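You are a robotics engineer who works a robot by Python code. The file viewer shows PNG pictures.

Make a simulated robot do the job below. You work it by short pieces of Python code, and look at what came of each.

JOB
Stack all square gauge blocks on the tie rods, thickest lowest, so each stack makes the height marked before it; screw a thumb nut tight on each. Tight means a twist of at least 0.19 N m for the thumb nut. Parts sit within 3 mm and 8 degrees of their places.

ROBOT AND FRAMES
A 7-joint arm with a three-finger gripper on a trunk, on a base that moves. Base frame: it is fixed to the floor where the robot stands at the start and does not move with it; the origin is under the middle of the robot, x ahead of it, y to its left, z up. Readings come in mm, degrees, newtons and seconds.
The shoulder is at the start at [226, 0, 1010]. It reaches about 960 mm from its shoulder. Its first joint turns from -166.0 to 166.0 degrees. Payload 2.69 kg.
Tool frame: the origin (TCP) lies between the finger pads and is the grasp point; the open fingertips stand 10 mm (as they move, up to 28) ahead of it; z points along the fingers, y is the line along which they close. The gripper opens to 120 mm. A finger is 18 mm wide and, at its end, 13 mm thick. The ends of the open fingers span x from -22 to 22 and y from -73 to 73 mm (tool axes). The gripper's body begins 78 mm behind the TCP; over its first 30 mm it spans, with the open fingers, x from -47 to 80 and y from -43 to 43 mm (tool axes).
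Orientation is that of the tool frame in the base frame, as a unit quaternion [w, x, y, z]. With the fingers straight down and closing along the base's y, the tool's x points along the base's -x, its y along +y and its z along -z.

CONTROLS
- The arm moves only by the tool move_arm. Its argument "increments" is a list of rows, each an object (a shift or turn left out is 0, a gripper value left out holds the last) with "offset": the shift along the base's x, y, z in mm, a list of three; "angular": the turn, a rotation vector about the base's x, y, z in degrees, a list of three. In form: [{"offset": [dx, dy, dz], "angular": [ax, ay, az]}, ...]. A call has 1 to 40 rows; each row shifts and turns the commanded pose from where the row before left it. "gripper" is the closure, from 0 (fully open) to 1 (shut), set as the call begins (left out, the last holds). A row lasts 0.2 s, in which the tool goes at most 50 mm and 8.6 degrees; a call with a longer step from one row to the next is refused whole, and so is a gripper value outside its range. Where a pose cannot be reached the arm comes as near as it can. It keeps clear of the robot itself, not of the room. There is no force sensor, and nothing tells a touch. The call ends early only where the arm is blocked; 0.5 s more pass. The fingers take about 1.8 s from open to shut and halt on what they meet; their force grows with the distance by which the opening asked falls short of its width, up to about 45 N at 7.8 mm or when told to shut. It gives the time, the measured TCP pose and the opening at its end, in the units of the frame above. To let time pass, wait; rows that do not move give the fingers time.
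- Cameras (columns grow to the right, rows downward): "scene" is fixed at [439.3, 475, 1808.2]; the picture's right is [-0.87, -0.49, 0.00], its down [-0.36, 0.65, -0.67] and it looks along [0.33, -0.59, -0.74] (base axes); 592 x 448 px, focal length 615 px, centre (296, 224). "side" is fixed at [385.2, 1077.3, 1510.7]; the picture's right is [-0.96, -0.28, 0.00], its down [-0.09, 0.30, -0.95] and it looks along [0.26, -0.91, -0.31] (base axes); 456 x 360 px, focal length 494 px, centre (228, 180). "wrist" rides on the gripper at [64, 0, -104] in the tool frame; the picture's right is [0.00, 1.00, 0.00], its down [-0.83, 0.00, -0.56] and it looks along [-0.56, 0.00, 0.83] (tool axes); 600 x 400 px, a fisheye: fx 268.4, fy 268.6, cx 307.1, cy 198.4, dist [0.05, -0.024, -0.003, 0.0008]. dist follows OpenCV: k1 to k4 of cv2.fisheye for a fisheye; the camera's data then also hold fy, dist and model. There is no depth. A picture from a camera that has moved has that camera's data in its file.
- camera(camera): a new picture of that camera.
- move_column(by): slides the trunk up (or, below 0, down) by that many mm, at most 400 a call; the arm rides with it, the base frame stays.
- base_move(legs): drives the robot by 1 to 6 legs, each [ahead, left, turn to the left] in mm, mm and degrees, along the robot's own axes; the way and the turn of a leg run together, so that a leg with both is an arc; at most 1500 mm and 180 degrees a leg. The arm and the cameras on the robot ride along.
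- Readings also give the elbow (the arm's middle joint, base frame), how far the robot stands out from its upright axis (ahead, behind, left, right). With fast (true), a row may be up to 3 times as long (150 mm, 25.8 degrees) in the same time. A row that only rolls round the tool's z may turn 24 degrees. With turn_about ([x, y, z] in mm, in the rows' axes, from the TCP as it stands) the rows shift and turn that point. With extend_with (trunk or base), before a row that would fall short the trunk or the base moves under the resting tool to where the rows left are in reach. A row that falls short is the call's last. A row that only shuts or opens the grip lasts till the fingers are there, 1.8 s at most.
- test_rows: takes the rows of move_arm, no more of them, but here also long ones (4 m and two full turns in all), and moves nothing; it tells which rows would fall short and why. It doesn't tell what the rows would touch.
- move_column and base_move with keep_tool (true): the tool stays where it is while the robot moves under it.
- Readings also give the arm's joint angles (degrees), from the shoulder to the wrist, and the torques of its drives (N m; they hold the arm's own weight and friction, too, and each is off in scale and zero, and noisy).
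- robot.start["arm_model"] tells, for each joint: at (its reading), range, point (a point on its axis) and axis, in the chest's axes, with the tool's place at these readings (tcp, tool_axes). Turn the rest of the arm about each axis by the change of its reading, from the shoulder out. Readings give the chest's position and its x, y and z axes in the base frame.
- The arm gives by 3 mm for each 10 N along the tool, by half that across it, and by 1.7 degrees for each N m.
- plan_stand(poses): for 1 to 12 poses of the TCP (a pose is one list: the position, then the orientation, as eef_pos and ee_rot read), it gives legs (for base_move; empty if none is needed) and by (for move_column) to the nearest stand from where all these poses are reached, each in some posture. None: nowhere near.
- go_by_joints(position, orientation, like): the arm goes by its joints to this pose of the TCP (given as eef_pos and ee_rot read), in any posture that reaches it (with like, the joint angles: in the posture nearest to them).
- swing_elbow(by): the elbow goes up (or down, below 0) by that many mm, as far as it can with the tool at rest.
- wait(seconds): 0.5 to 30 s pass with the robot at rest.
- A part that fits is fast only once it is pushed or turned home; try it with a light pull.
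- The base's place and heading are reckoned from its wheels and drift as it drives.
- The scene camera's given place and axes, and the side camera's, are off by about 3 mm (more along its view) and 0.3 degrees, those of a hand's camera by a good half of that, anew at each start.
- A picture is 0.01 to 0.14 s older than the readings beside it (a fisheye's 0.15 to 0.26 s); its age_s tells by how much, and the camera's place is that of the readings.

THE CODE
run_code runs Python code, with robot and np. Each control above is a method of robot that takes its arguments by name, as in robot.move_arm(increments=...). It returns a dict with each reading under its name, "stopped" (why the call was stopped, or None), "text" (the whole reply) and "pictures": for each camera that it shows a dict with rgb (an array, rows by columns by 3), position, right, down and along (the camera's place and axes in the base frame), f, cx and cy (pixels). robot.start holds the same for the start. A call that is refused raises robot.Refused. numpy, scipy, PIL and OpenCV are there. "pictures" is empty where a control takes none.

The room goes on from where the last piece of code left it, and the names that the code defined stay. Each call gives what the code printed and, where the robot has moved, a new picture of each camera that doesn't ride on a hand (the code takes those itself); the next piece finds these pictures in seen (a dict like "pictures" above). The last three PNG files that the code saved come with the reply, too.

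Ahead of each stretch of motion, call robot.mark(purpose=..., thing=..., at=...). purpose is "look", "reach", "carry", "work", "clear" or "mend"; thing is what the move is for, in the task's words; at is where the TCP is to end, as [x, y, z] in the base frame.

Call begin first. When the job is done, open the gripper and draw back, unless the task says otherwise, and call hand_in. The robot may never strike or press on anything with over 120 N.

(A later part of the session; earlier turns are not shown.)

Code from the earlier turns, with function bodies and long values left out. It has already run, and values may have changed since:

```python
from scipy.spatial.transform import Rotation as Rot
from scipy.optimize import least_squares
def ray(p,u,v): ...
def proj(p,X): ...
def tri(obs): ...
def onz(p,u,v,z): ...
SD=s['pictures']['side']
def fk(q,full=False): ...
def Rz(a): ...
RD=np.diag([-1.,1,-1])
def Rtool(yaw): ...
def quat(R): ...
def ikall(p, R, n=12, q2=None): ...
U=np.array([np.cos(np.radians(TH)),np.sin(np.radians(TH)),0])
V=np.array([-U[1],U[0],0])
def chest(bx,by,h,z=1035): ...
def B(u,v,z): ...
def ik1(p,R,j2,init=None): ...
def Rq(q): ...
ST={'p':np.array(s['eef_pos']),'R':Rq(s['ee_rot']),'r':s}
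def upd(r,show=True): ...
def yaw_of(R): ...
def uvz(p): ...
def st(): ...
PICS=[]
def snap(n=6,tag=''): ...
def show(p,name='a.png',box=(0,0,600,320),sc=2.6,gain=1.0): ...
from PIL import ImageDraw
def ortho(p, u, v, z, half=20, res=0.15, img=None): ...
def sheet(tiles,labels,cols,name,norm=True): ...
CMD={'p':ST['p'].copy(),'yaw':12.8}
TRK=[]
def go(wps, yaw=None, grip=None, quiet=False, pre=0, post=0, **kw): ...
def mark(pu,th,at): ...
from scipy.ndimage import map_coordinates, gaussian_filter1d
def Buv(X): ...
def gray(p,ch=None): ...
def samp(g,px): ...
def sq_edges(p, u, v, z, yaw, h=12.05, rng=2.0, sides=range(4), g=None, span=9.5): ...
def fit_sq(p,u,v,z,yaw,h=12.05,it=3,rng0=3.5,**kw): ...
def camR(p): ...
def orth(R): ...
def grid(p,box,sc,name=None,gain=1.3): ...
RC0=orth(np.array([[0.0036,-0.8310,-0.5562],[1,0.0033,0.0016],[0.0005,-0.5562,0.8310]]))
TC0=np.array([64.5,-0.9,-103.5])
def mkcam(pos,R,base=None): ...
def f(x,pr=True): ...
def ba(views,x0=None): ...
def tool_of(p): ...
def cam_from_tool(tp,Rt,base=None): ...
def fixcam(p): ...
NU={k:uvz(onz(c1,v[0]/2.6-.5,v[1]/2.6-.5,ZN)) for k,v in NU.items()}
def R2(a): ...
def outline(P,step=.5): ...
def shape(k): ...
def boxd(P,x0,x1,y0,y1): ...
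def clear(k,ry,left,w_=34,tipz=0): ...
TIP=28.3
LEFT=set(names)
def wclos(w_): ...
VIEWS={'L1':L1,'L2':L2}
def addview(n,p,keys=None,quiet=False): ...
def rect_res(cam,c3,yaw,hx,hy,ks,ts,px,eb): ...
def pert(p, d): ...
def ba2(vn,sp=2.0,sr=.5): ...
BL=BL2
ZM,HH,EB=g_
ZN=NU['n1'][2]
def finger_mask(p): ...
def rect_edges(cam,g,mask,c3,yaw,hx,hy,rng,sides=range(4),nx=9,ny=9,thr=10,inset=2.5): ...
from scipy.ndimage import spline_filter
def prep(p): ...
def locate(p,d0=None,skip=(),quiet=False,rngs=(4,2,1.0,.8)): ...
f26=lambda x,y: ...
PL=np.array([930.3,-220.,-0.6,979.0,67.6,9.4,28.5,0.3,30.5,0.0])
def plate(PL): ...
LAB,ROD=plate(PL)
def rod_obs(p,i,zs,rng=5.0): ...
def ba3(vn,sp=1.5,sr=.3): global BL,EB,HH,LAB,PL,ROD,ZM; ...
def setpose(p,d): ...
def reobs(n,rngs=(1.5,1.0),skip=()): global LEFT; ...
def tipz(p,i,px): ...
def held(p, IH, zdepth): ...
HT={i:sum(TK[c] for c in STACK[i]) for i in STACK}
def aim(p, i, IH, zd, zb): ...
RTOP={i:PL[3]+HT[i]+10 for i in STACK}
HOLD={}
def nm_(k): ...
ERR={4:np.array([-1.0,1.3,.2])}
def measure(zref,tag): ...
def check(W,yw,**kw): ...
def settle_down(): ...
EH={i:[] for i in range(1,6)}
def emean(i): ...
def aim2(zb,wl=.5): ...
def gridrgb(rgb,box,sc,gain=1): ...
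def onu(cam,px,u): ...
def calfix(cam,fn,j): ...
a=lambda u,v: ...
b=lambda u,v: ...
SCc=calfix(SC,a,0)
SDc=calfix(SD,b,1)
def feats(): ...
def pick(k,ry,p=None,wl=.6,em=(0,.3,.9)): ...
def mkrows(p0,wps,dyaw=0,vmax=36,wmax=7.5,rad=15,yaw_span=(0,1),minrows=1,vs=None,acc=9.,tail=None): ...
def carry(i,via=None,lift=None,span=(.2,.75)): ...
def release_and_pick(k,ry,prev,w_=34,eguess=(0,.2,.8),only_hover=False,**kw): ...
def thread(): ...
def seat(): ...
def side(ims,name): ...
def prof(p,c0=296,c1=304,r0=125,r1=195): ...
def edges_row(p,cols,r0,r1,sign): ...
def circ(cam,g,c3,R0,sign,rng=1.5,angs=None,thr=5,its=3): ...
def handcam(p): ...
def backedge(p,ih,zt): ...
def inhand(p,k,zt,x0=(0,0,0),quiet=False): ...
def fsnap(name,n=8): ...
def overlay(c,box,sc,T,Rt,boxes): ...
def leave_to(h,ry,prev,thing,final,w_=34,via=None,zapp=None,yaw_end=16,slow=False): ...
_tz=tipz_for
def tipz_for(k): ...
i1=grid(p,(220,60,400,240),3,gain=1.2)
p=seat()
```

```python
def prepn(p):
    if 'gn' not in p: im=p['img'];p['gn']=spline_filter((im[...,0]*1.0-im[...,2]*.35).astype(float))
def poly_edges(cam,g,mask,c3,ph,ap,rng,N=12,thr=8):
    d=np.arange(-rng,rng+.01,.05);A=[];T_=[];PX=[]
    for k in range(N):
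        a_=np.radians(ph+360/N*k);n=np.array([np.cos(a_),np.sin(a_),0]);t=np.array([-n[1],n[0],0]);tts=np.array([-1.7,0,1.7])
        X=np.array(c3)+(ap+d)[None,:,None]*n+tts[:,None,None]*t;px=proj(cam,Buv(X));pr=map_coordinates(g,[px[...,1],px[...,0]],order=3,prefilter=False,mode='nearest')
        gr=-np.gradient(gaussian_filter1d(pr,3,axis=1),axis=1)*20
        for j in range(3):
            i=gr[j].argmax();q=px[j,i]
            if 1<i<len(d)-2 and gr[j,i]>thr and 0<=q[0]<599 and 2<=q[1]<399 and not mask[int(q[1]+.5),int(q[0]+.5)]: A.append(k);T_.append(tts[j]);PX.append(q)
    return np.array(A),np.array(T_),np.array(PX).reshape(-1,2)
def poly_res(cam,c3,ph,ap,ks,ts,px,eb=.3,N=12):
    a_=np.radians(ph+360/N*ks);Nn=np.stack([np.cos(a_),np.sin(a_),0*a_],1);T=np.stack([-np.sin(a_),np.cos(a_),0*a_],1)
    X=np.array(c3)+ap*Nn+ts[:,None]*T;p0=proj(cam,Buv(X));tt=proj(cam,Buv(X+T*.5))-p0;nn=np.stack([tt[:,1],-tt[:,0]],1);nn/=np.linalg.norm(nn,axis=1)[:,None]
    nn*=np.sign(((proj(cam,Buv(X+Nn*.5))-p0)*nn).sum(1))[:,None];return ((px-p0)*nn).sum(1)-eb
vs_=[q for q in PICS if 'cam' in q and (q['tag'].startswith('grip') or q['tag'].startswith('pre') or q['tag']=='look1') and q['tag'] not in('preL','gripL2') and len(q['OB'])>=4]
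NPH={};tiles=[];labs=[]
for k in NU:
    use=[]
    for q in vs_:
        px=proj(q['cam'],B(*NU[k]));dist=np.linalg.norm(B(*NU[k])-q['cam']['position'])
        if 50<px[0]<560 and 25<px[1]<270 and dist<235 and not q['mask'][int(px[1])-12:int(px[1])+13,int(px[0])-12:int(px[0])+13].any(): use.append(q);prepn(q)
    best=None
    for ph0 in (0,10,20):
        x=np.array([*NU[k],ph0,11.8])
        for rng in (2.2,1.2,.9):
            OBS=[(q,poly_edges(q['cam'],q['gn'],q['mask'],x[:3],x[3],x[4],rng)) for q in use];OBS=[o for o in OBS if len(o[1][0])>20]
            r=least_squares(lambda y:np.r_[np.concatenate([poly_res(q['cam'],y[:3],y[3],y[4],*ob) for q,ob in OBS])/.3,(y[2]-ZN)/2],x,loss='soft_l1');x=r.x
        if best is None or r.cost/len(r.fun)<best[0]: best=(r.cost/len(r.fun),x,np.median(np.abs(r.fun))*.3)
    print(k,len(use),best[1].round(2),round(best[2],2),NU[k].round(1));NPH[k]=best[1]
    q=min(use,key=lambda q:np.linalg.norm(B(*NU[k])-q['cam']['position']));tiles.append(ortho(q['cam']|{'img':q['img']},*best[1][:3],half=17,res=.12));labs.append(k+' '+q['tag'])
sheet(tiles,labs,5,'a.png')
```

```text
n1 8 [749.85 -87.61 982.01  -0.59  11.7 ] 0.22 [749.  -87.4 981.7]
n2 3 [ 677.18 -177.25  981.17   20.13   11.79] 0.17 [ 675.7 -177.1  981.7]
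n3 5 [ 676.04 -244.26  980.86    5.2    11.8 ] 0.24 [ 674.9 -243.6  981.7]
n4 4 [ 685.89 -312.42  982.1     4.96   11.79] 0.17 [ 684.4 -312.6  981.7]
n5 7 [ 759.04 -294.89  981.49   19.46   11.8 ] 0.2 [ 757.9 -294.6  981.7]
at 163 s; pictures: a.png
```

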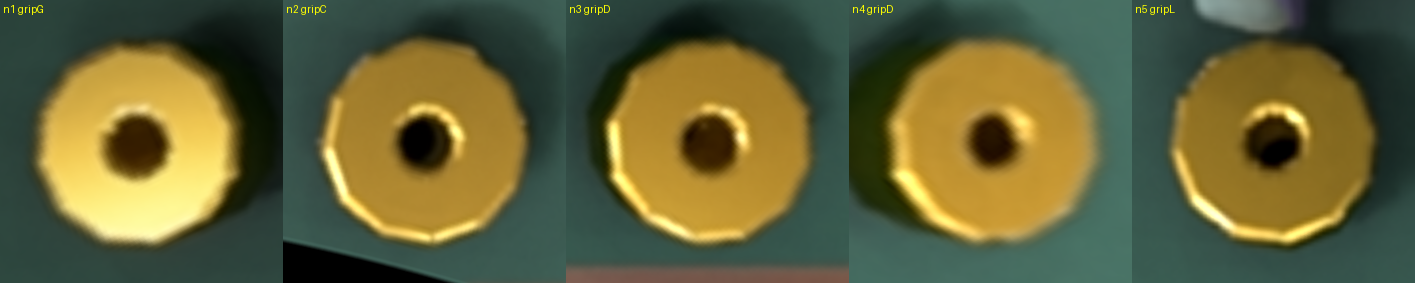

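```python
ZN=981.7;AP=11.78
for k in NU: NU[k]=np.array([*NPH[k][:2],ZN])
NLEFT=set(NU)
def locate(p,d0=None,skip=(),quiet=False,rngs=(4,2,1.0,.8)):
    prep(p);prepn(p);d=np.zeros(6) if d0 is None else np.array(d0,float);F=feats()
    for rng in rngs:
        cam=pert(p,d);OB={};ON={}
        vis=lambda c3:(lambda px:20<px[0]<590 and 0<px[1]<295)(proj(cam,B(*c3))) and np.linalg.norm(B(*c3)-cam['position'])<300
        for k,(c3,yw,hx,hy,eb) in F.items():
            if k in skip or not vis(c3): continue
            ob=rect_edges(cam,p['g'],p['mask'],c3,yw,hx,hy,rng,ny=9 if hy<15 else 15)
            if len(ob[0])>=10: OB[k]=ob
        for k in NLEFT:
            if not vis(NU[k]): continue
            ob=poly_edges(cam,p['gn'],p['mask'],NU[k],NPH[k][3],AP,rng)
            if len(ob[0])>=18: ON[k]=ob
        def f(x):
            cam=pert(p,x);return np.concatenate([rect_res(cam,F[k][0],F[k][1],F[k][2],F[k][3],*ob,F[k][4])/.3 for k,ob in OB.items()]+[poly_res(cam,NU[k],NPH[k][3],AP,*ob)/.6 for k,ob in ON.items()]+[x[:3]/2.,x[3:]/.3])
        r=least_squares(f,d,loss='cauchy' if rng<3 else 'soft_l1');d=r.x
    p['OB']=OB;p['ON']=ON;setpose(p,d)
    if not quiet: print('  loc',''.join(OB),*ON,'res %.2f'%(np.median(np.abs(r.fun))*.3),'true-read',d[:3].round(1),'| true-cmd',p['err'].round(2),'dyaw %.2f'%p['dyaw'],'tilt',np.degrees([p['TR'][:,2]@U,p['TR'][:,2]@V]).round(2))
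    return p
print(clear('O',BL['O'][2],LEFT|NLEFT))
p=release_and_pick('O',BL['O'][2],nm_('A'),only_hover=True,slow=True,eguess=(0,.5,1.4));show(p,'a.png',sc=1.6,gain=1.2)
```

```text
((np.float64(22.1), 'n4'), 13)
t 167.4 uvz [ 724.3 -357.7 1011.8] yaw -17.0 tilt [ 0.11 -0.04] w 34.1 q [-21, 112, 69, 116, 61, 97, 109] elb [760.0, -1.0, 1183.0] ch 1034.8 
   read-cmd [-0.9  0.6  1.8]
  loc O4 n4 n5 res 0.10 true-read [ 1.5  1.6 -0. ] | true-cmd [1.32 1.78 1.95] dyaw 0.06 tilt [0.01 0.11]
at 167 s; pictures: scene, side, a.png
```

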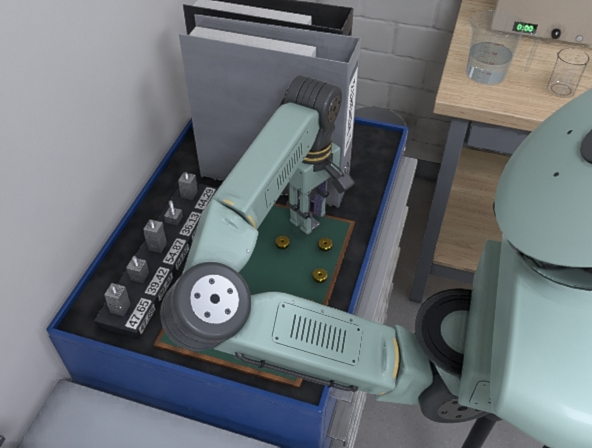

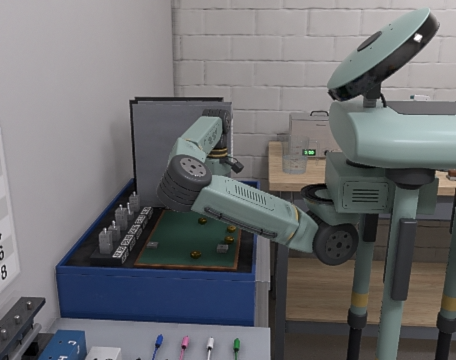

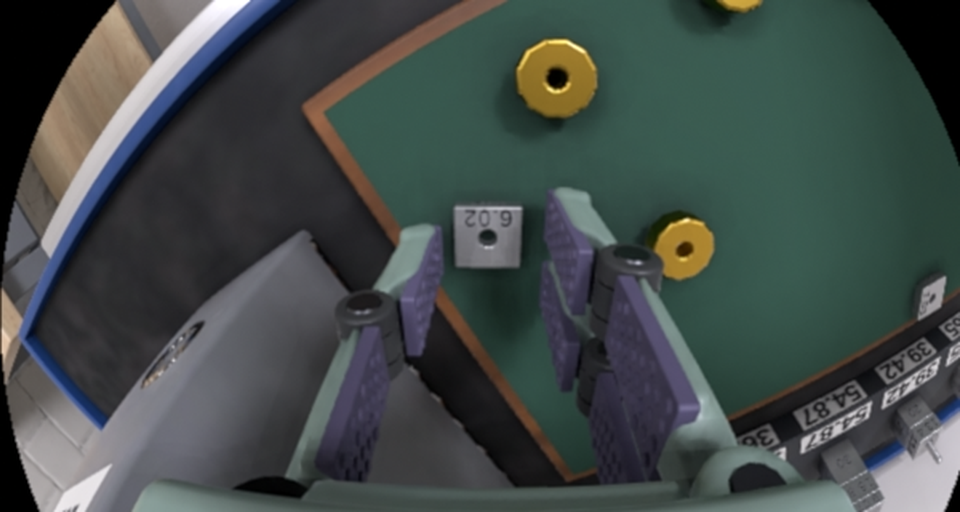

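```python
def tipz_for(k): return {'O':1.4,'F':1.6}.get(k,_tz(k))
p=pick('O',BL['O'][2],p,em=(.3,.8,1.7))
EH[2]=EH[2][-3:]+[(-.7,.4,.7)];ERR[2]=emean(2)
p=carry(2);i1=grid(p,(220,60,400,240),3,gain=1.2)
thread();p=seat();side([i1,grid(p,(220,60,400,240),3,gain=1.2)],'a.png')
```

```text
block-map [-0.01  0.01 -0.32] 36
t 169.8 uvz [ 724.6 -358.2  997.4] yaw -16.8 tilt [ 0.36 -0.01] w 24.0 q [-21, 112, 70, 118, 62, 96, 108] elb [760.0, -1.0, 1179.0] ch 1034.9 
   read-cmd [0.3 1.  1.5]
  loc  n4 n5 res 0.08 true-read [1.1 0.3 0.7] | true-cmd [0.4  1.38 1.44] dyaw -0.04 tilt [0.23 0.07]
  inhand O [-0.03 -0.    0.2 ] ztop 23.3
  tips above mat 1.0
t 173.9 uvz [ 964.6 -151.7 1062.5] yaw 11.3 tilt [ 0.1  -0.13] w 24.0 q [-38, 110, 72, 83, 72, 110, 130] elb [725.0, 88.0, 1164.0] ch 1035.0 
   read-cmd [-0.3  1.   1.1]
  loc 12345 res 0.06 true-read [-0.4 -0.  -1.2] | true-cmd [-1.54  0.81  0.84] dyaw -0.27 tilt [ 0.05 -0.05]
  inhand O [-0.08 -0.    0.2 ] ztop 23.3
  hov hole-rod [-0.05 -0.12  4.27]
  loc 12345 res 0.08 true-read [-0.4 -0.6  0.5] | true-cmd [-1.86  0.81  0.41] dyaw -0.26 tilt [ 0.12 -0.01]
  inhand O [-0.08 -0.    0.2 ] ztop 23.3
  in hole-rod [-0.31  0.04 -5.92]
  loc 12345 res 0.07 true-read [-0.7 -0.7  0.1] | true-cmd [-1.73  0.93  0.59] dyaw -0.21 tilt [ 0.27 -0.02]
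  inhand O [-0.03 -0.    0.2 ] ztop 23.3
  down hole-rod [ 0.05  0.14 -0.57]
at 176 s; pictures: scene, side, a.png
```

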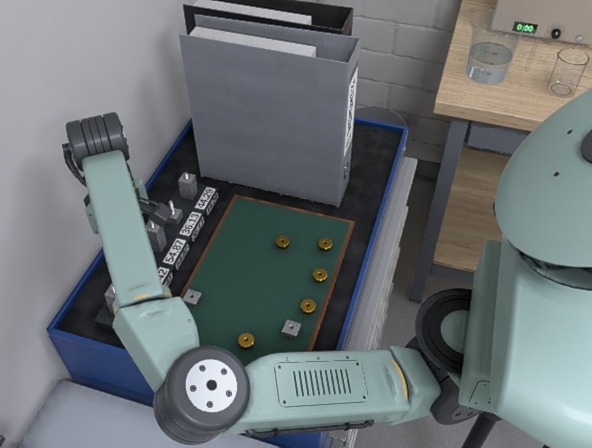

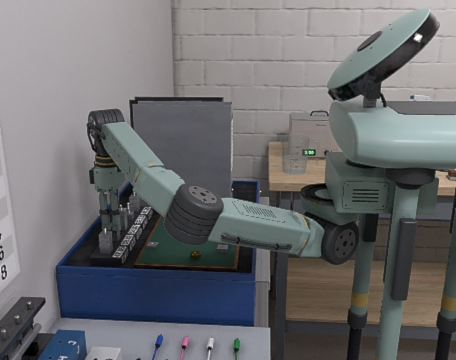

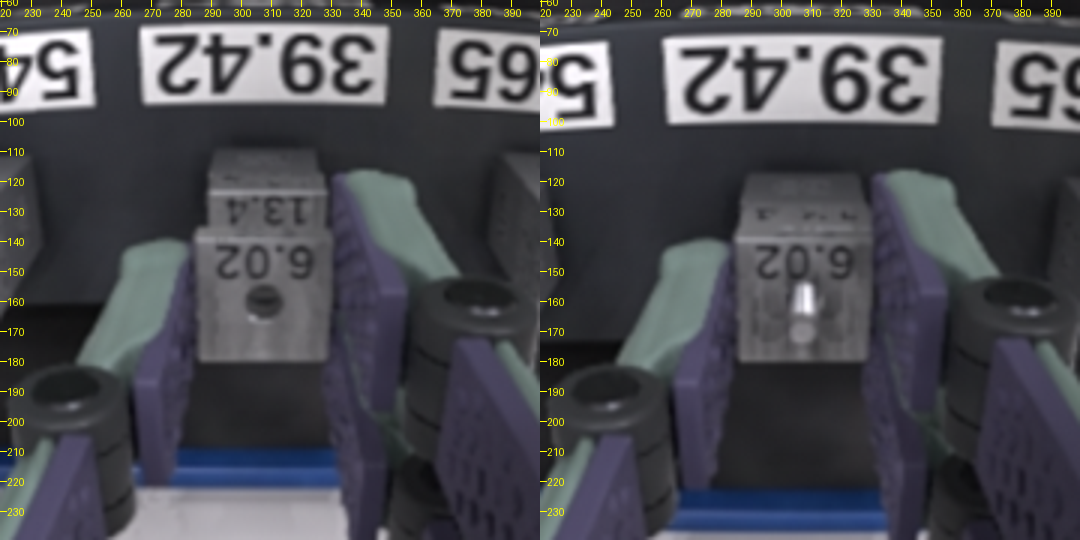

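```python
print(clear('B',BL['B'][2],LEFT|NLEFT,33))
p=release_and_pick('B',BL['B'][2],nm_('O'),w_=33,eguess=(1.0,-.2,1.4),only_hover=True)
p=pick('B',BL['B'][2],p,em=(.9,-.4,1.3))
EH[4].append((-1.0,1.3,1.0));ERR[4]=emean(4)
p=carry(4);i1=grid(p,(220,60,400,240),3,gain=1.2)
thread();p=seat();side([i1,grid(p,(220,60,400,240),3,gain=1.2)],'a.png')
```

```text
((np.float64(4.2), 'n2'), 247)
t 180.4 uvz [ 687.3 -131.8 1013.4] yaw 9.3 tilt [-0.11  0.01] w 33.2 q [-65, 105, 52, 138, 51, 103, 102] elb [607.0, 207.0, 1148.0] ch 1035.1 
   read-cmd [-2.2 -0.9  0.3]
  loc B n4 n5 n2 n3 res 0.08 true-read [1.5 0.1 0.2] | true-cmd [-0.71 -0.64  1.17] dyaw 0.22 tilt [-0.25  0.09]
  block-map [ 0.02 -0.07 -0.64] 36
t 182.5 uvz [ 689.8 -128.9  999. ] yaw 8.8 tilt [-0.11  0.02] w 23.8 q [-68, 107, 54, 138, 52, 99, 105] elb [592.0, 210.0, 1158.0] ch 1034.5 
   read-cmd [-0.8  1.6  0.9]
  loc  n4 n5 n2 n3 res 0.06 true-read [ 1.9 -0.3  1.2] | true-cmd [0.34 0.72 2.71] dyaw -0.09 tilt [-0.25  0.23]
  inhand B [-0.02  0.07 -0.27] ztop 21.7
  tips above mat 4.5
t 186.6 uvz [ 963.  -288.5 1060.8] yaw 12.1 tilt [-0.24 -0.09] w 23.8 q [-20, 114, 80, 75, 68, 106, 121] elb [756.0, -9.0, 1188.0] ch 1034.2 
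   read-cmd [-0.9  0.  -1.2]
  loc F12345 res 0.08 true-read [-1.3  0.1 -1. ] | true-cmd [-1.14  1.22 -0.43] dyaw 0.05 tilt [-0.12  0.16]
  inhand B [-0.04  0.07 -0.27] ztop 21.7
  hov hole-rod [-0.29 -0.19  3.4 ]
  loc F12345 res 0.08 true-read [-1.1  0.4 -1.1] | true-cmd [-1.14  0.94  0.01] dyaw 0.11 tilt [-0.14  0.16]
  inhand B [-0.01  0.07 -0.27] ztop 21.7
  in hole-rod [-0.06 -0.33 -5.37]
  loc F12345 res 0.07 true-read [ 0.8 -0.3  0.5] | true-cmd [-1.4   0.86  0.51] dyaw 0.06 tilt [-0.1   0.15]
  inhand B [ 0.1   0.07 -0.27] ztop 21.7
  down hole-rod [-0.21 -0.29 -0.12]
at 189 s; pictures: scene, side, a.png
```

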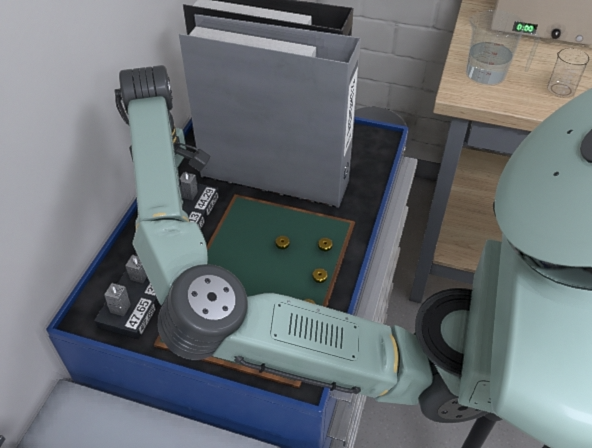

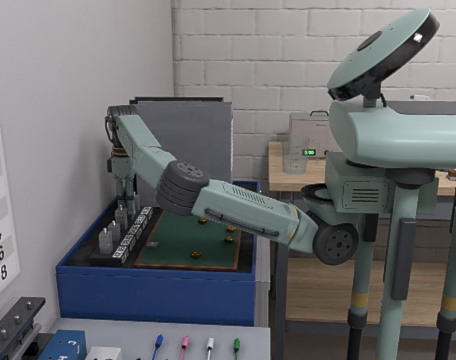

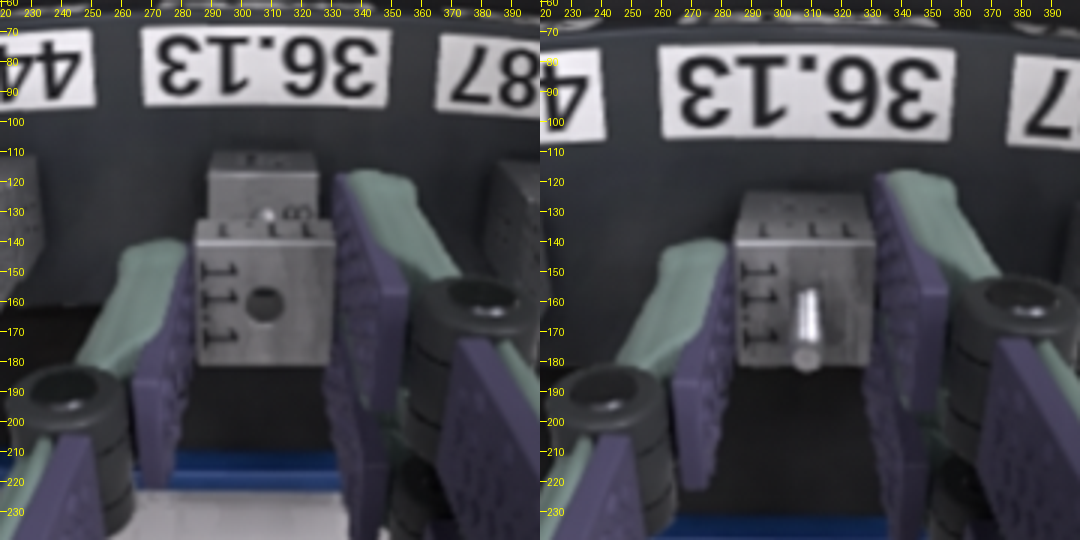

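```python
p=release_and_pick('F',BL['F'][2],nm_('B'),eguess=(-.2,.5,1.2),only_hover=True)
p=pick('F',BL['F'][2],p,em=(-.3,.5,1.4))
p=carry(4);i1=grid(p,(220,60,400,240),3,gain=1.2)
thread();p=seat();side([i1,grid(p,(220,60,400,240),3,gain=1.2)],'a.png')
```

```text
t 193.1 uvz [ 864.2 -143.7 1009.7] yaw 8.7 tilt [0.13 0.1 ] w 34.5 q [-51, 107, 70, 110, 67, 102, 120] elb [678.0, 151.0, 1157.0] ch 1035.0 
   read-cmd [-1.4 -0.8 -0.5]
  loc F2345 res 0.07 true-read [-0.5 -0.9 -0.1] | true-cmd [-1.34 -1.21 -0.69] dyaw -0.03 tilt [0.1 0.1]
  block-map [-0.02  0.04  0.06] 36
t 195.2 uvz [ 864.8 -142.5 1001. ] yaw 8.7 tilt [0.13 0.1 ] w 24.1 q [-52, 107, 71, 110, 67, 101, 120] elb [675.0, 152.0, 1154.0] ch 1034.7 
   read-cmd [-1.5 -0.6  3.2]
  loc 2345 res 0.07 true-read [-0.6 -0.9 -0.8] | true-cmd [-1.26 -0.58  2.2 ] dyaw -0.12 tilt [0.34 0.1 ]
  inhand F [-0.11  0.04  0.01] ztop 24.9
  tips above mat 3.7
t 198.5 uvz [ 962.6 -288.  1062.1] yaw 11.7 tilt [0.13 0.1 ] w 24.1 q [-20, 114, 79, 75, 68, 106, 121] elb [761.0, -7.0, 1188.0] ch 1034.7 
   read-cmd [-1.4  0.4  0.6]
  loc 12345 res 0.08 true-read [-2.5  0.9 -1.7] | true-cmd [-2.12  1.38  0.53] dyaw 0.04 tilt [0.09 0.15]
  inhand F [-0.11  0.04  0.01] ztop 24.9
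  hov hole-rod [-1.06  0.07  4.71]
  loc 12345 res 0.08 true-read [-1.2 -0.2 -1. ] | true-cmd [-2.66  0.63  0.82] dyaw 0.08 tilt [0.09 0.16]
  inhand F [-0.11  0.04  0.01] ztop 24.9
  in hole-rod [-1.   -0.69 -5.02]
  loc 12345 res 0.08 true-read [-1.   1.   0.4] | true-cmd [-1.7   0.27  2.04] dyaw 0.05 tilt [0.13 0.21]
  inhand F [-0.11  0.04  0.01] ztop 24.9
  down hole-rod [ 0.11 -0.72  1.11]
at 201 s; pictures: scene, side, a.png
```

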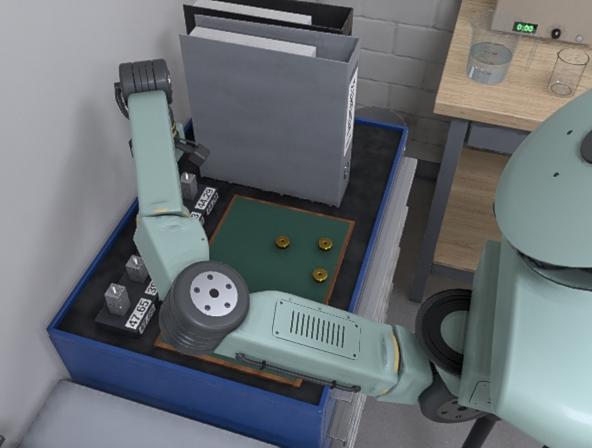

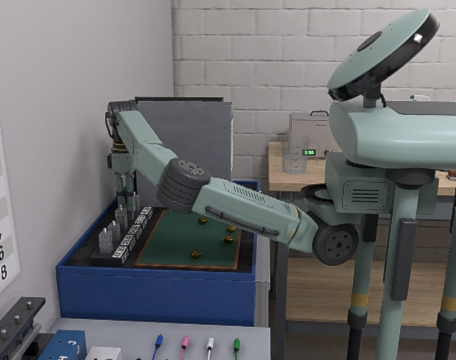

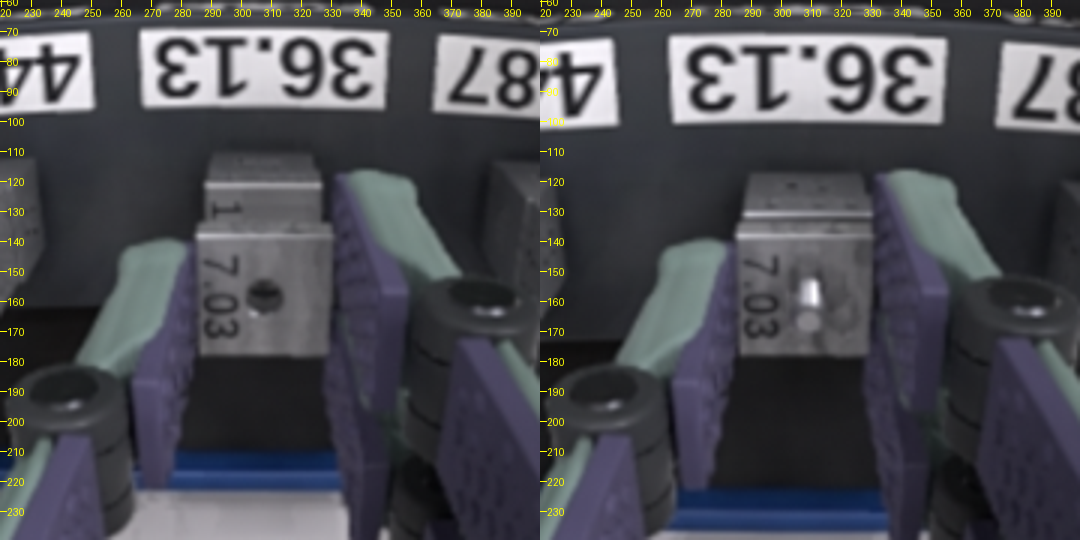

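```python
T0=uvz(np.array([300.3,-307.3,1000.7]))
c=dict(SD);c['img']=SD['rgb'].astype(float)
i1=overlay(c,(370,145,440,200),11,T0,RD,[((80,80,0,0,-140,-78),(255,0,0)),((90,90,0,0,-140,-78),(255,255,0)),((0,0,0,0,-200,0),(0,255,0)),((-47,-47,0,0,-140,-78),(255,0,0))])
cs=fsnap('scene');i2=overlay(cs,(160,120,230,180),10,p['T'],p['TR'],[((50,80,-15,15,-125,-90),(255,0,0))]);side([i1,i2],'a.png')
ph=VIEWS['hovL'];grid(ph,(150,190,470,260),4,'b.png',1.3)
for row in (211,215,220,223): print(row,[uvz(onz(ph['cam'],307,row,z)).round(1)[0] for z in (962,975)])
print(uvz(tri([(SCc,48,330),(SDc,56,268)])[0]).round(1))
```

```text
211 [np.float64(1051.2), np.float64(1041.5)]
215 [np.float64(1056.0), np.float64(1046.0)]
220 [np.float64(1062.1), np.float64(1051.7)]
223 [np.float64(1065.8), np.float64(1055.2)]
[1063.4  -21.3  962.1]
at 201 s; pictures: a.png, b.png
```

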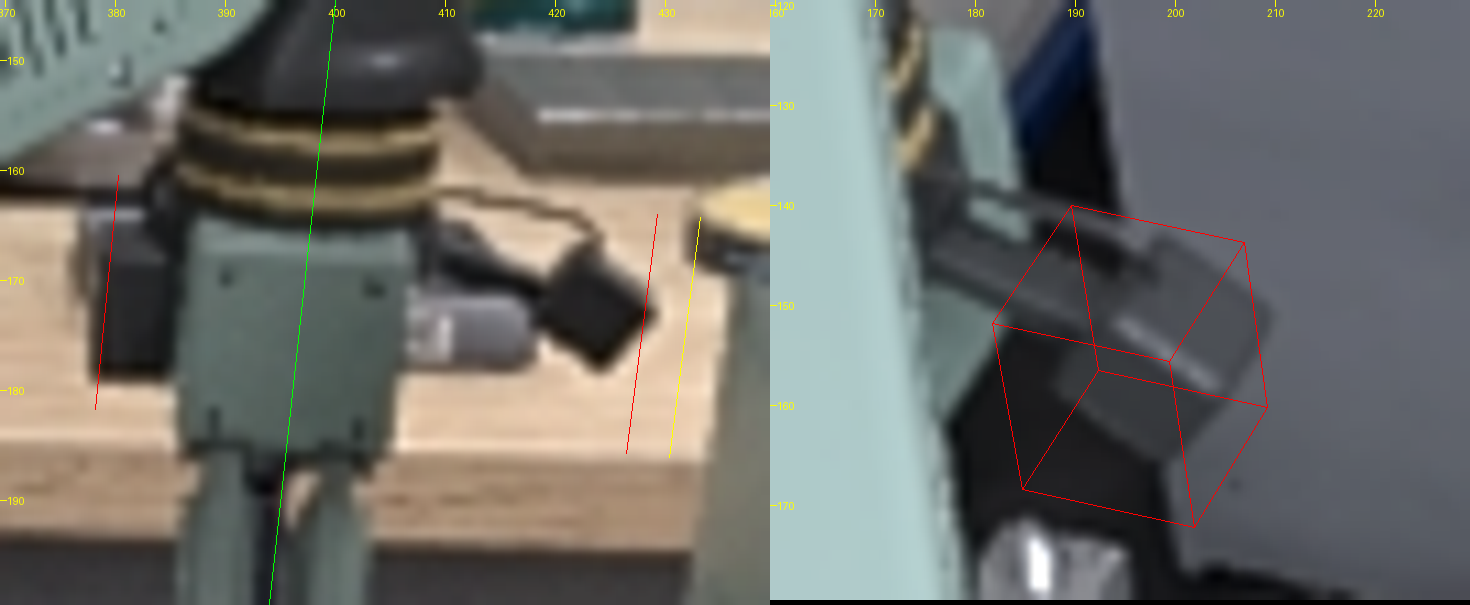

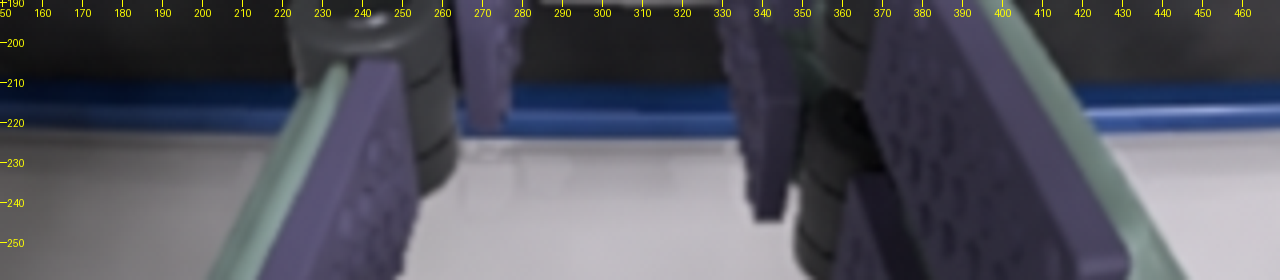

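```python
NT=13.8
def nut_inhand(p,zt,x0=(0,0,0),quiet=False):
    prep(p);prepn(p);cam=handcam(p);m0=np.zeros((400,600),bool);x=np.array(x0,float)
    for rng in (2.5,1.2,.9):
        ob=poly_edges(cam,p['gn'],m0,(x[0],x[1],-zt),x[2],AP,rng)
        r=least_squares(lambda y:poly_res(cam,(y[0],y[1],-zt),y[2],AP,*ob)/.3,x,loss='soft_l1');x=r.x
    if not quiet: print('  nut inhand',x.round(2),'zt %.1f'%zt,'res %.2f'%(np.median(np.abs(r.fun))*.3),len(ob[0]))
    return x
def reach_nut(k,ry,prev,eguess=(0,.5,1.3),**kw):
    ry=NPH[k][3]+30*round((ry-NPH[k][3])/30);zg=ZM+4.5+TIP;h=np.array([*NU[k][:2],ZN+7+TIP])-eguess
    leave_to(h,ry,prev,'thumb nut',(*NU[k][:2],zg),34,**kw)
    p=locate(snap(8,'pre'+k));assert k in p['ON'];HOLD.update(ry=ry,k=k)
    return p
def grip_nut(p,wl=.65,em=(0,.5,1.3)):
    k,ry=HOLD['k'],HOLD['ry'];zg=ZM+4.5+TIP
    r=least_squares(lambda y:poly_res(p['cam'],(y[0],y[1],ZN),y[2],AP,*p['ON'][k])/.3,[*NU[k][:2],NPH[k][3]],loss='soft_l1');print('  nut-map',(r.x-[*NU[k][:2],NPH[k][3]]).round(2))
    tgt=np.array([*r.x[:2],zg])-(wl*p['err']+(1-wl)*np.array(em));c0=uvz(CMD['p']);assert np.abs(p['err']).max()<6
    go([(tgt[0],tgt[1],c0[2]-4),tgt],yaw=12+ry-p['dyaw'],rad=3,minrows=3,vmax=10,quiet=True)
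    go([tgt],grip=wclos(15))
    NLEFT.discard(k);p=locate(snap(8,'gr'+k));zt=p['T'][2]-ZN;ih=nut_inhand(p,zt)
    HOLD.update(zt=zt,ih=ih,p=p,zd=zt+NT);print('  tips above mat %.1f'%(p['T'][2]-TIP-ZM));return p
p=reach_nut('n5',140,nm_('F'));i1=grid(p,(170,40,450,250),2.5,gain=1.2)
p=grip_nut(p);side([i1,grid(p,(250,100,370,220),5,gain=1.2)],'a.png')
```

```text
t 207.7 uvz [ 758.1 -296.3 1016. ] yaw 151.5 tilt [ 0.05 -0.15] w 34.3 q [-33, 112, 67, 118, 59, 98, -51] elb [733.0, 57.0, 1184.0] ch 1034.5 
   read-cmd [-1.  -0.9  0.3]
  loc 23 n1 n5 n3 res 0.07 true-read [ 4.1  0.5 -0.5] | true-cmd [-0.84  0.39  0.98] dyaw 0.33 tilt [-0.17 -0.15]
  nut-map [-0.04 -0.13  0.37]
t 210.2 uvz [ 757.6 -296.  1001.1] yaw 151.1 tilt [ 0.1  -0.31] w 23.4 q [-33, 111, 69, 119, 61, 96, -50] elb [736.0, 62.0, 1179.0] ch 1034.5 
   read-cmd [-1.9 -0.5  1.3]
  loc 2 n3 res 0.07 true-read [ 7.3 -2.3  3. ] | true-cmd [ 2.73 -3.17  5.42] dyaw -0.08 tilt [-0.1  -0.25]
  nut inhand [2.17 1.08 1.71] zt 23.5 res 0.30 36
  tips above mat 8.8
at 210 s; pictures: scene, side, a.png
```

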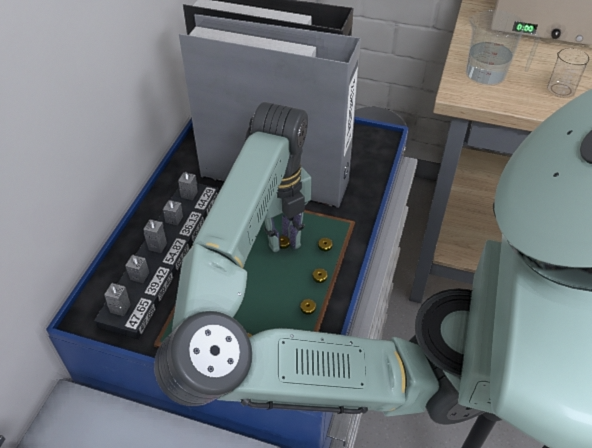

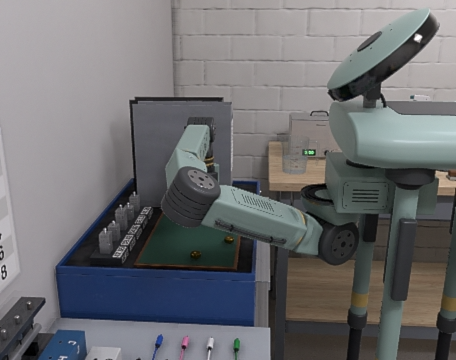

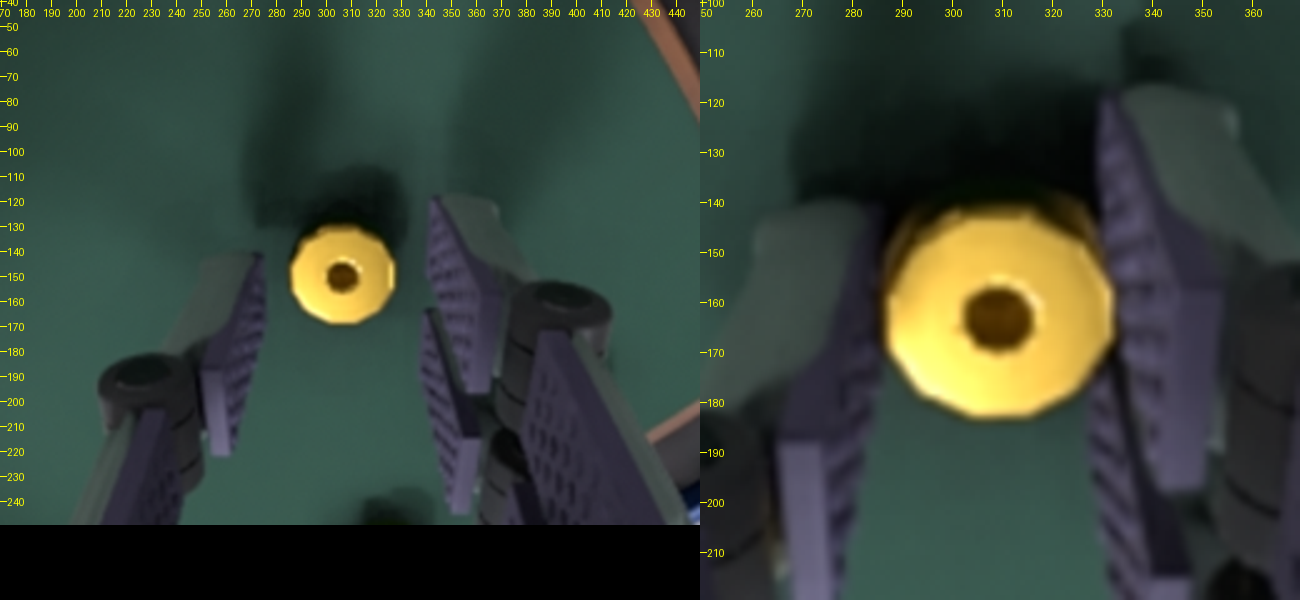

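```python
def tool_of(p):
    if 'cp' in p: return p['cp']+B(-.5,.6,.9),Rot.from_rotvec(np.radians(B(.1,0,0))).as_matrix()@Rtool(p['cyaw'])
    Rt=orth(camR(p))@RC0.T;return p['position']-Rt@TC0,Rt
def nut_depth(p,ih,zt):
    cam=handcam(p);ob=poly_edges(cam,p['gn'],np.zeros((400,600),bool),(ih[0],ih[1],-zt),ih[2],AP,.9)
    r=least_squares(lambda y:poly_res(cam,(y[0],y[1],-y[3]),y[2],AP,*ob)/.3,[*ih,zt],loss='soft_l1');return r.x
p=locate(PICS[-1],rngs=(2.5,1.5,1.0,.8));zt=p['T'][2]-ZN;ih=nut_inhand(p,zt);print(nut_depth(p,ih,zt).round(2))
print(circ(handcam(p),p['gn'],(ih[0],ih[1],-zt),3.6,1))
HOLD.update(zt=zt,ih=ih,p=p,zd=zt+NT)
locate(PICS[-2],rngs=(2.5,1.5,1.0,.8));
```

```text
loc  n3 res 0.07 true-read [ 1.7 -2.5  2.6] | true-cmd [ 1.18 -1.92  3.49] dyaw 0.01 tilt [-0.11  0.11]
  nut inhand [1.33 1.1  1.43] zt 21.5 res 0.61 36
[ 2.98  1.1   1.72 25.13]
(array([1.13924898, 0.8819123 ]), np.float64(3.764083406443293), 0.051449823292361696, 24)
  loc 23 n1 n3 res 0.06 true-read [-0.2 -0.4 -0. ] | true-cmd [-0.66  0.24  0.85] dyaw 0.38 tilt [-0.21 -0.05]
at 210 s; pictures: none, as the robot has not moved
```

```python
def prepm(p):
    if 'gm' not in p: im=p['img'];p['gm']=spline_filter(((im[...,1]-im[...,0])/(im.sum(2)+30)*600).astype(float))
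def mat_edges(p,cam,M,rng):
    prepm(p);ob=rect_edges(cam,p['gm'],p['mask'],(M[0],M[1],M[3]),M[2],M[4],M[5],rng,nx=30,ny=40,thr=14,inset=6)
    if not len(ob[0]): return ob
    dist=np.array([np.linalg.norm(onz(cam,*q,M[3])-cam['position']) for q in ob[2]]);ok=dist<290
    return tuple(o[ok] for o in ob)
MAT=np.array([767.,-219.3,-.25,ZM,114.5,167.5,0.])
gv=[q for q in PICS if 'cam' in q and len(q.get('OB',[]))>=7 and q['tag'][:4] in('grip','look','near') and q['tag']!='gripL2']
for rng in (4,2,1.2):
    OBS=[(q,mat_edges(q,q['cam'],MAT,rng)) for q in gv];OBS=[o for o in OBS if len(o[1][0])>5]
    r=least_squares(lambda M:np.concatenate([rect_res(q['cam'],(M[0],M[1],M[3]),M[2],M[4],M[5],*ob,M[6]) for q,ob in OBS])/.4,MAT,loss='cauchy');MAT=r.x
    print(MAT.round(2),len(r.fun),np.median(np.abs(r.fun))*.4,np.bincount(np.concatenate([o[1][0] for o in OBS])))
def locate(p,d0=None,skip=(),quiet=False,rngs=(3,1.8,1.0,.8)):
    prep(p);prepn(p);d=np.zeros(6) if d0 is None else np.array(d0,float);F=feats()
    for rng in rngs:
        cam=pert(p,d);OB={};ON={}
        vis=lambda c3:(lambda px:20<px[0]<590 and 0<px[1]<295)(proj(cam,B(*c3))) and np.linalg.norm(B(*c3)-cam['position'])<300
        for k,(c3,yw,hx,hy,eb) in F.items():
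            if k in skip or not vis(c3): continue
            ob=rect_edges(cam,p['g'],p['mask'],c3,yw,hx,hy,rng,ny=9 if hy<15 else 15)
            if len(ob[0])>=10: OB[k]=ob
        for k in NLEFT:
            if not vis(NU[k]): continue
            ob=poly_edges(cam,p['gn'],p['mask'],NU[k],NPH[k][3],AP,rng)
            if len(ob[0])>=18: ON[k]=ob
        om=mat_edges(p,cam,MAT,rng+.4)
        def f(x):
            cam=pert(p,x);o=[rect_res(cam,F[k][0],F[k][1],F[k][2],F[k][3],*ob,F[k][4])/.3 for k,ob in OB.items()]+[poly_res(cam,NU[k],NPH[k][3],AP,*ob)/1.0 for k,ob in ON.items()]
            if len(om[0]): o.append(rect_res(cam,(MAT[0],MAT[1],MAT[3]),MAT[2],MAT[4],MAT[5],*om,MAT[6])/.5)
            return np.concatenate(o+[x[:3]/1.2,x[3:]/.2])
        r=least_squares(f,d,loss='cauchy' if rng<2.5 else 'soft_l1');d=r.x
    p['OB']=OB;p['ON']=ON;setpose(p,d)
    if not quiet: print('  loc',''.join(OB),*ON,'m%d'%len(om[0]),'res %.2f'%(np.median(np.abs(r.fun))*.3),'| true-cmd',p['err'].round(2),'dyaw %.2f'%p['dyaw'],'tilt',np.degrees([p['TR'][:,2]@U,p['TR'][:,2]@V]).round(2))
    return p
locate(PICS[-2]);p=locate(PICS[-1]);zt=p['T'][2]-ZN
print(zt,circ(handcam(p),p['gn'],(.3,.9,-zt),3.6,1));show(p,'a.png',sc=1.6,gain=1.3)
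```

```text
[ 768.73 -218.67   -0.26  968.42  112.83  166.91   -0.57] 510 0.15719550140985322 [227 121  59 103]
[ 769.31 -218.66   -0.26  968.46  112.24  166.91   -0.59] 519 0.1626826959691245 [226 123  66 104]
[ 769.35 -218.65   -0.26  968.49  112.08  166.8    -0.44] 513 0.13728830925726443 [220 123  67 103]
  loc 23 n1 n3 m54 res 0.07 | true-cmd [-1.06  0.54  1.27] dyaw 0.24 tilt [-0.2  -0.19]
  loc  n3 m51 res 0.06 | true-cmd [-1.46  0.36  1.82] dyaw -0.03 tilt [-0.02 -0.25]
19.879364929097164 (array([0.31436765, 0.86497576]), np.float64(3.716612601879929), 0.05190959348190827, 24)
at 210 s; pictures: a.png
```

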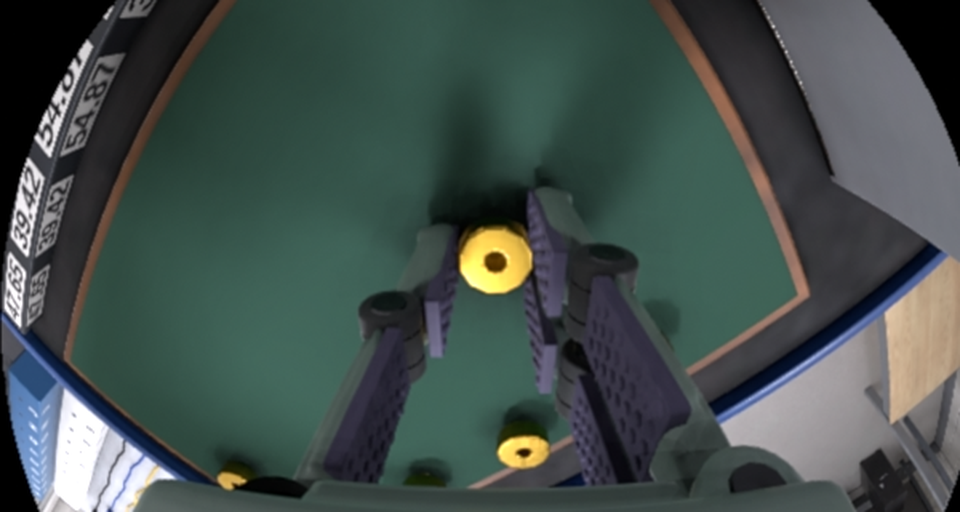

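```python
def nut_hole(p,zt,x0):
    prepn(p);c,Rr,res,n=circ(handcam(p),p['gn'],(x0[0],x0[1],-zt),3.6,1);return np.array([*c,0.]),Rr,res,n
HOLD.update(zt=zt,ih=nut_hole(p,zt,(.3,.9))[0],p=p,zd=zt+NT)
def carry_nut(i,ry,span=(.1,.85),via=None):
    zd,ih=HOLD['zd'],HOLD['ih'];c0=uvz(CMD['p']);HOLD.update(i=i,seat=PL[3]+HT[i])
    h=np.array([*(ROD[i]-R2(ry)@ih[:2]),RTOP[i]+4.5+zd])-ERR[i]
    mark('carry','thumb nut',(h[0],h[1],RTOP[i]+zd))
    W=[(c0[0],c0[1],ZN+18+zd)]+(via or [])+[(h[0]-52,h[1],h[2]+12),h+[0,0,12],h];vs=[24]+[34]*(len(W)-3)+[16,7]
    kw=dict(rad=16,yaw_span=span,vs=vs,wmax=8.0);check(W,12+ry,**kw)
    go(W,yaw=12+ry,post=2,**kw)
    assert ST['r']['grip_width']>21.5,'nut lost'
    return nmeasure('hov')
def nmeasure(tag,hole=True):
    p=locate(snap(8,tag+'N'));HOLD['p']=p;i=HOLD['i']
    if hole:
        ih,Rr,res,n=nut_hole(p,HOLD['zt'],HOLD['ih']);print('  hole in hand',ih[:2].round(2),'r %.2f res %.2f'%(Rr,res),n)
    HOLD['e']=held(p,HOLD['ih'],HOLD['zd'])-[*ROD[i],RTOP[i]];print('  %s nut-rod tip'%tag,HOLD['e'].round(2),'tq7',ST['r']['joint torques'][6],'w',ST['r']['grip_width']);return p
EH[4]=EH[4][-5:];ERR[4]=emean(4);print(ERR[4])
p=carry_nut(4,281);show(p,'a.png',sc=2.2,gain=1.2)
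```

```text
[-1.61292868  1.09496391  0.38447766]
t 215.5 uvz [ 963.3 -288.2 1064.3] yaw -67.2 tilt [0.08 0.08] w 23.4 q [-21, 120, 87, 75, 61, 100, -157] elb [744.0, -13.0, 1219.0] ch 1035.2 
   read-cmd [-0.2 -0.3  1.1]
  loc 34 m30 res 0.07 | true-cmd [0.06 0.02 1.18] dyaw -0.14 tilt [-0.41  0.22]
  hole in hand [-0.12  1.06] r 3.45 res 0.20 24
  hov nut-rod tip [ 1.44 -0.95  5.29] tq7 -0.11 w 23.4
at 216 s; pictures: scene, side, a.png
```

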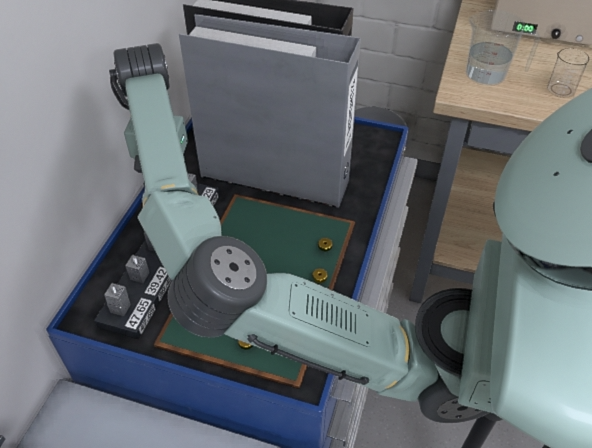

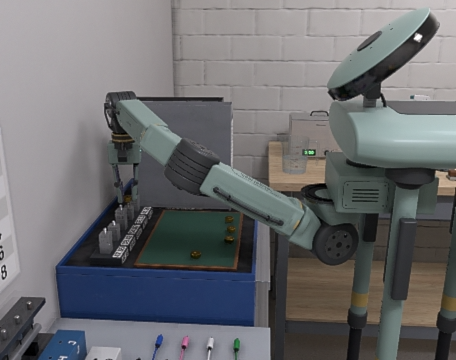

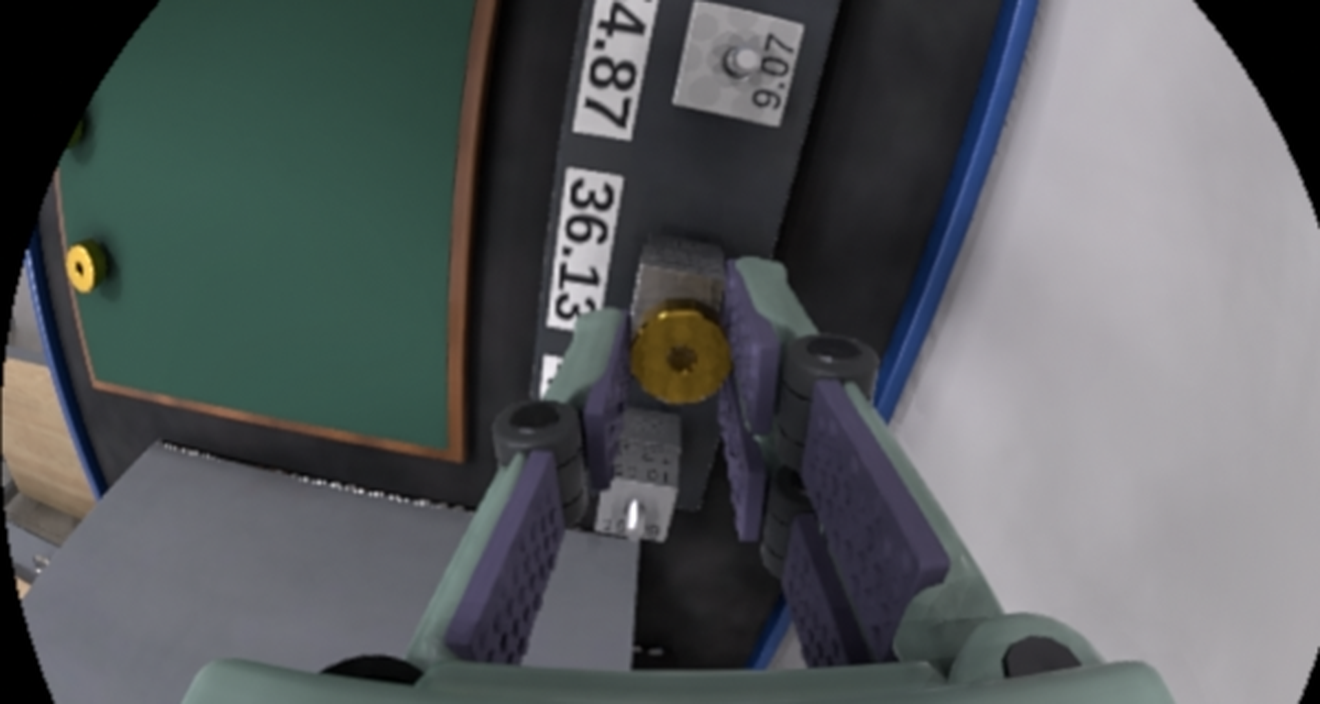

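```python
def ring(d,cam,c3,R,box,sc,col=(255,0,0)):
    t=np.radians(np.arange(0,361,20));px=(proj(cam,Buv(np.array(c3)+R*np.c_[np.cos(t),np.sin(t),0*t]))-box[:2]+.5)*sc
    for q in px: d.ellipse([q[0]-1,q[1]-1,q[0]+1,q[1]+1],fill=col)
def tipview(p,ids,sc=11,half=17):
    ims=[]
    for j in ids:
        px=proj(p['cam'],B(*ROD[j],RTOP[j]));box=(int(px[0])-half,int(px[1])-half,int(px[0])+half,int(px[1])+half);im=grid(p,box,sc,gain=1.0);ring(ImageDraw.Draw(im),p['cam'],(*ROD[j],RTOP[j]),2.5,box,sc);ims.append(im)
    return ims
def nutview(p,sc=7,gain=1.8):
    box=(275,125,345,195);im=grid(p,box,sc,gain=gain);d=ImageDraw.Draw(im);c3=(*HOLD['ih'][:2],-HOLD['zt'])
    ring(d,handcam(p),c3,3.7,box,sc,(0,255,255));ring(d,handcam(p),c3,12.1,box,sc,(0,255,255));return im
side(tipview(p,(3,5))+[nutview(p)],'a.png')
```

```text
at 216 s; pictures: a.png
```

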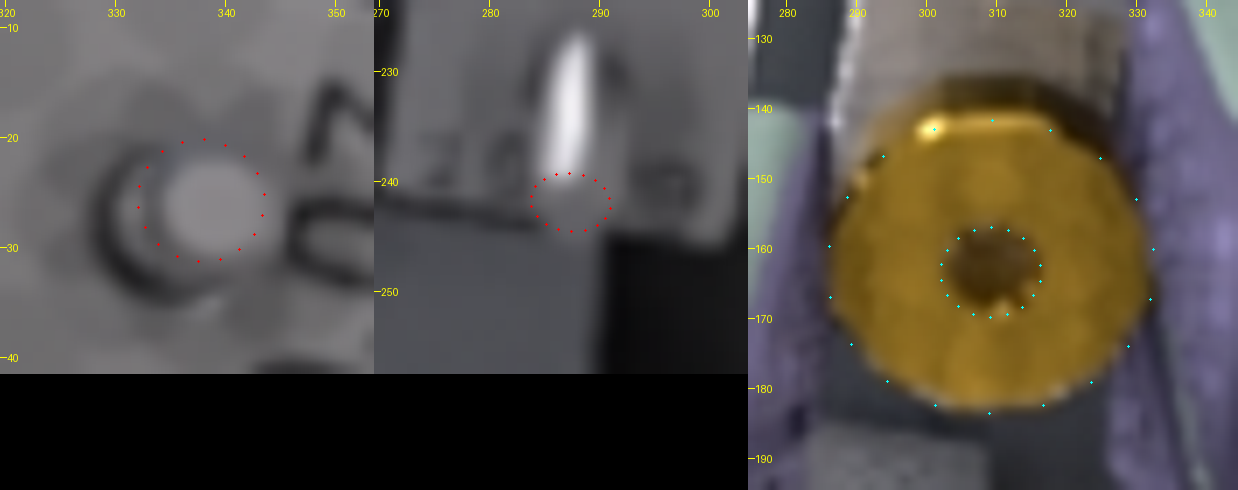

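```python
def naim(zb,wl=.7,extra=(0,0,0)):
    p,i=HOLD['p'],HOLD['i'];return aim(p,i,HOLD['ih'],HOLD['zd'],zb)+(1-wl)*(p['err']-emean(i))+extra
t_=naim(RTOP[4]-2.5,.7)
go([t_+[0,0,4.5],t_],rad=1.5,vmax=3,post=3);p=nmeasure('on');print(ST['r']['joint torques'],TRK[-2][4]['joint torques'])
side(tipview(p,(3,5))+[nutview(p)],'a.png')
```

```text
t 216.8 uvz [ 961.2 -287.4 1060.7] yaw -66.7 tilt [0.08 0.08] w 23.4 q [-22, 120, 87, 76, 61, 100, -158] elb [743.0, -7.0, 1218.0] ch 1035.3 
   read-cmd [-1.4 -0.1  5.1]
  loc 34 m31 res 0.08 | true-cmd [-1.47  0.6   4.61] dyaw 0.32 tilt [-0.06  0.16]
  hole in hand [-0.03  1.07] r 3.49 res 0.18 24
  on nut-rod tip [-0.83  0.23  1.17] tq7 -0.15 w 23.4
[-1.54, 14.55, -6.59, -3.56, -0.03, 0.03, -0.15] [-1.85, 16.73, -8.82, -4.63, 0.12, -0.17, -0.11]
at 217 s; pictures: scene, side, a.png
```

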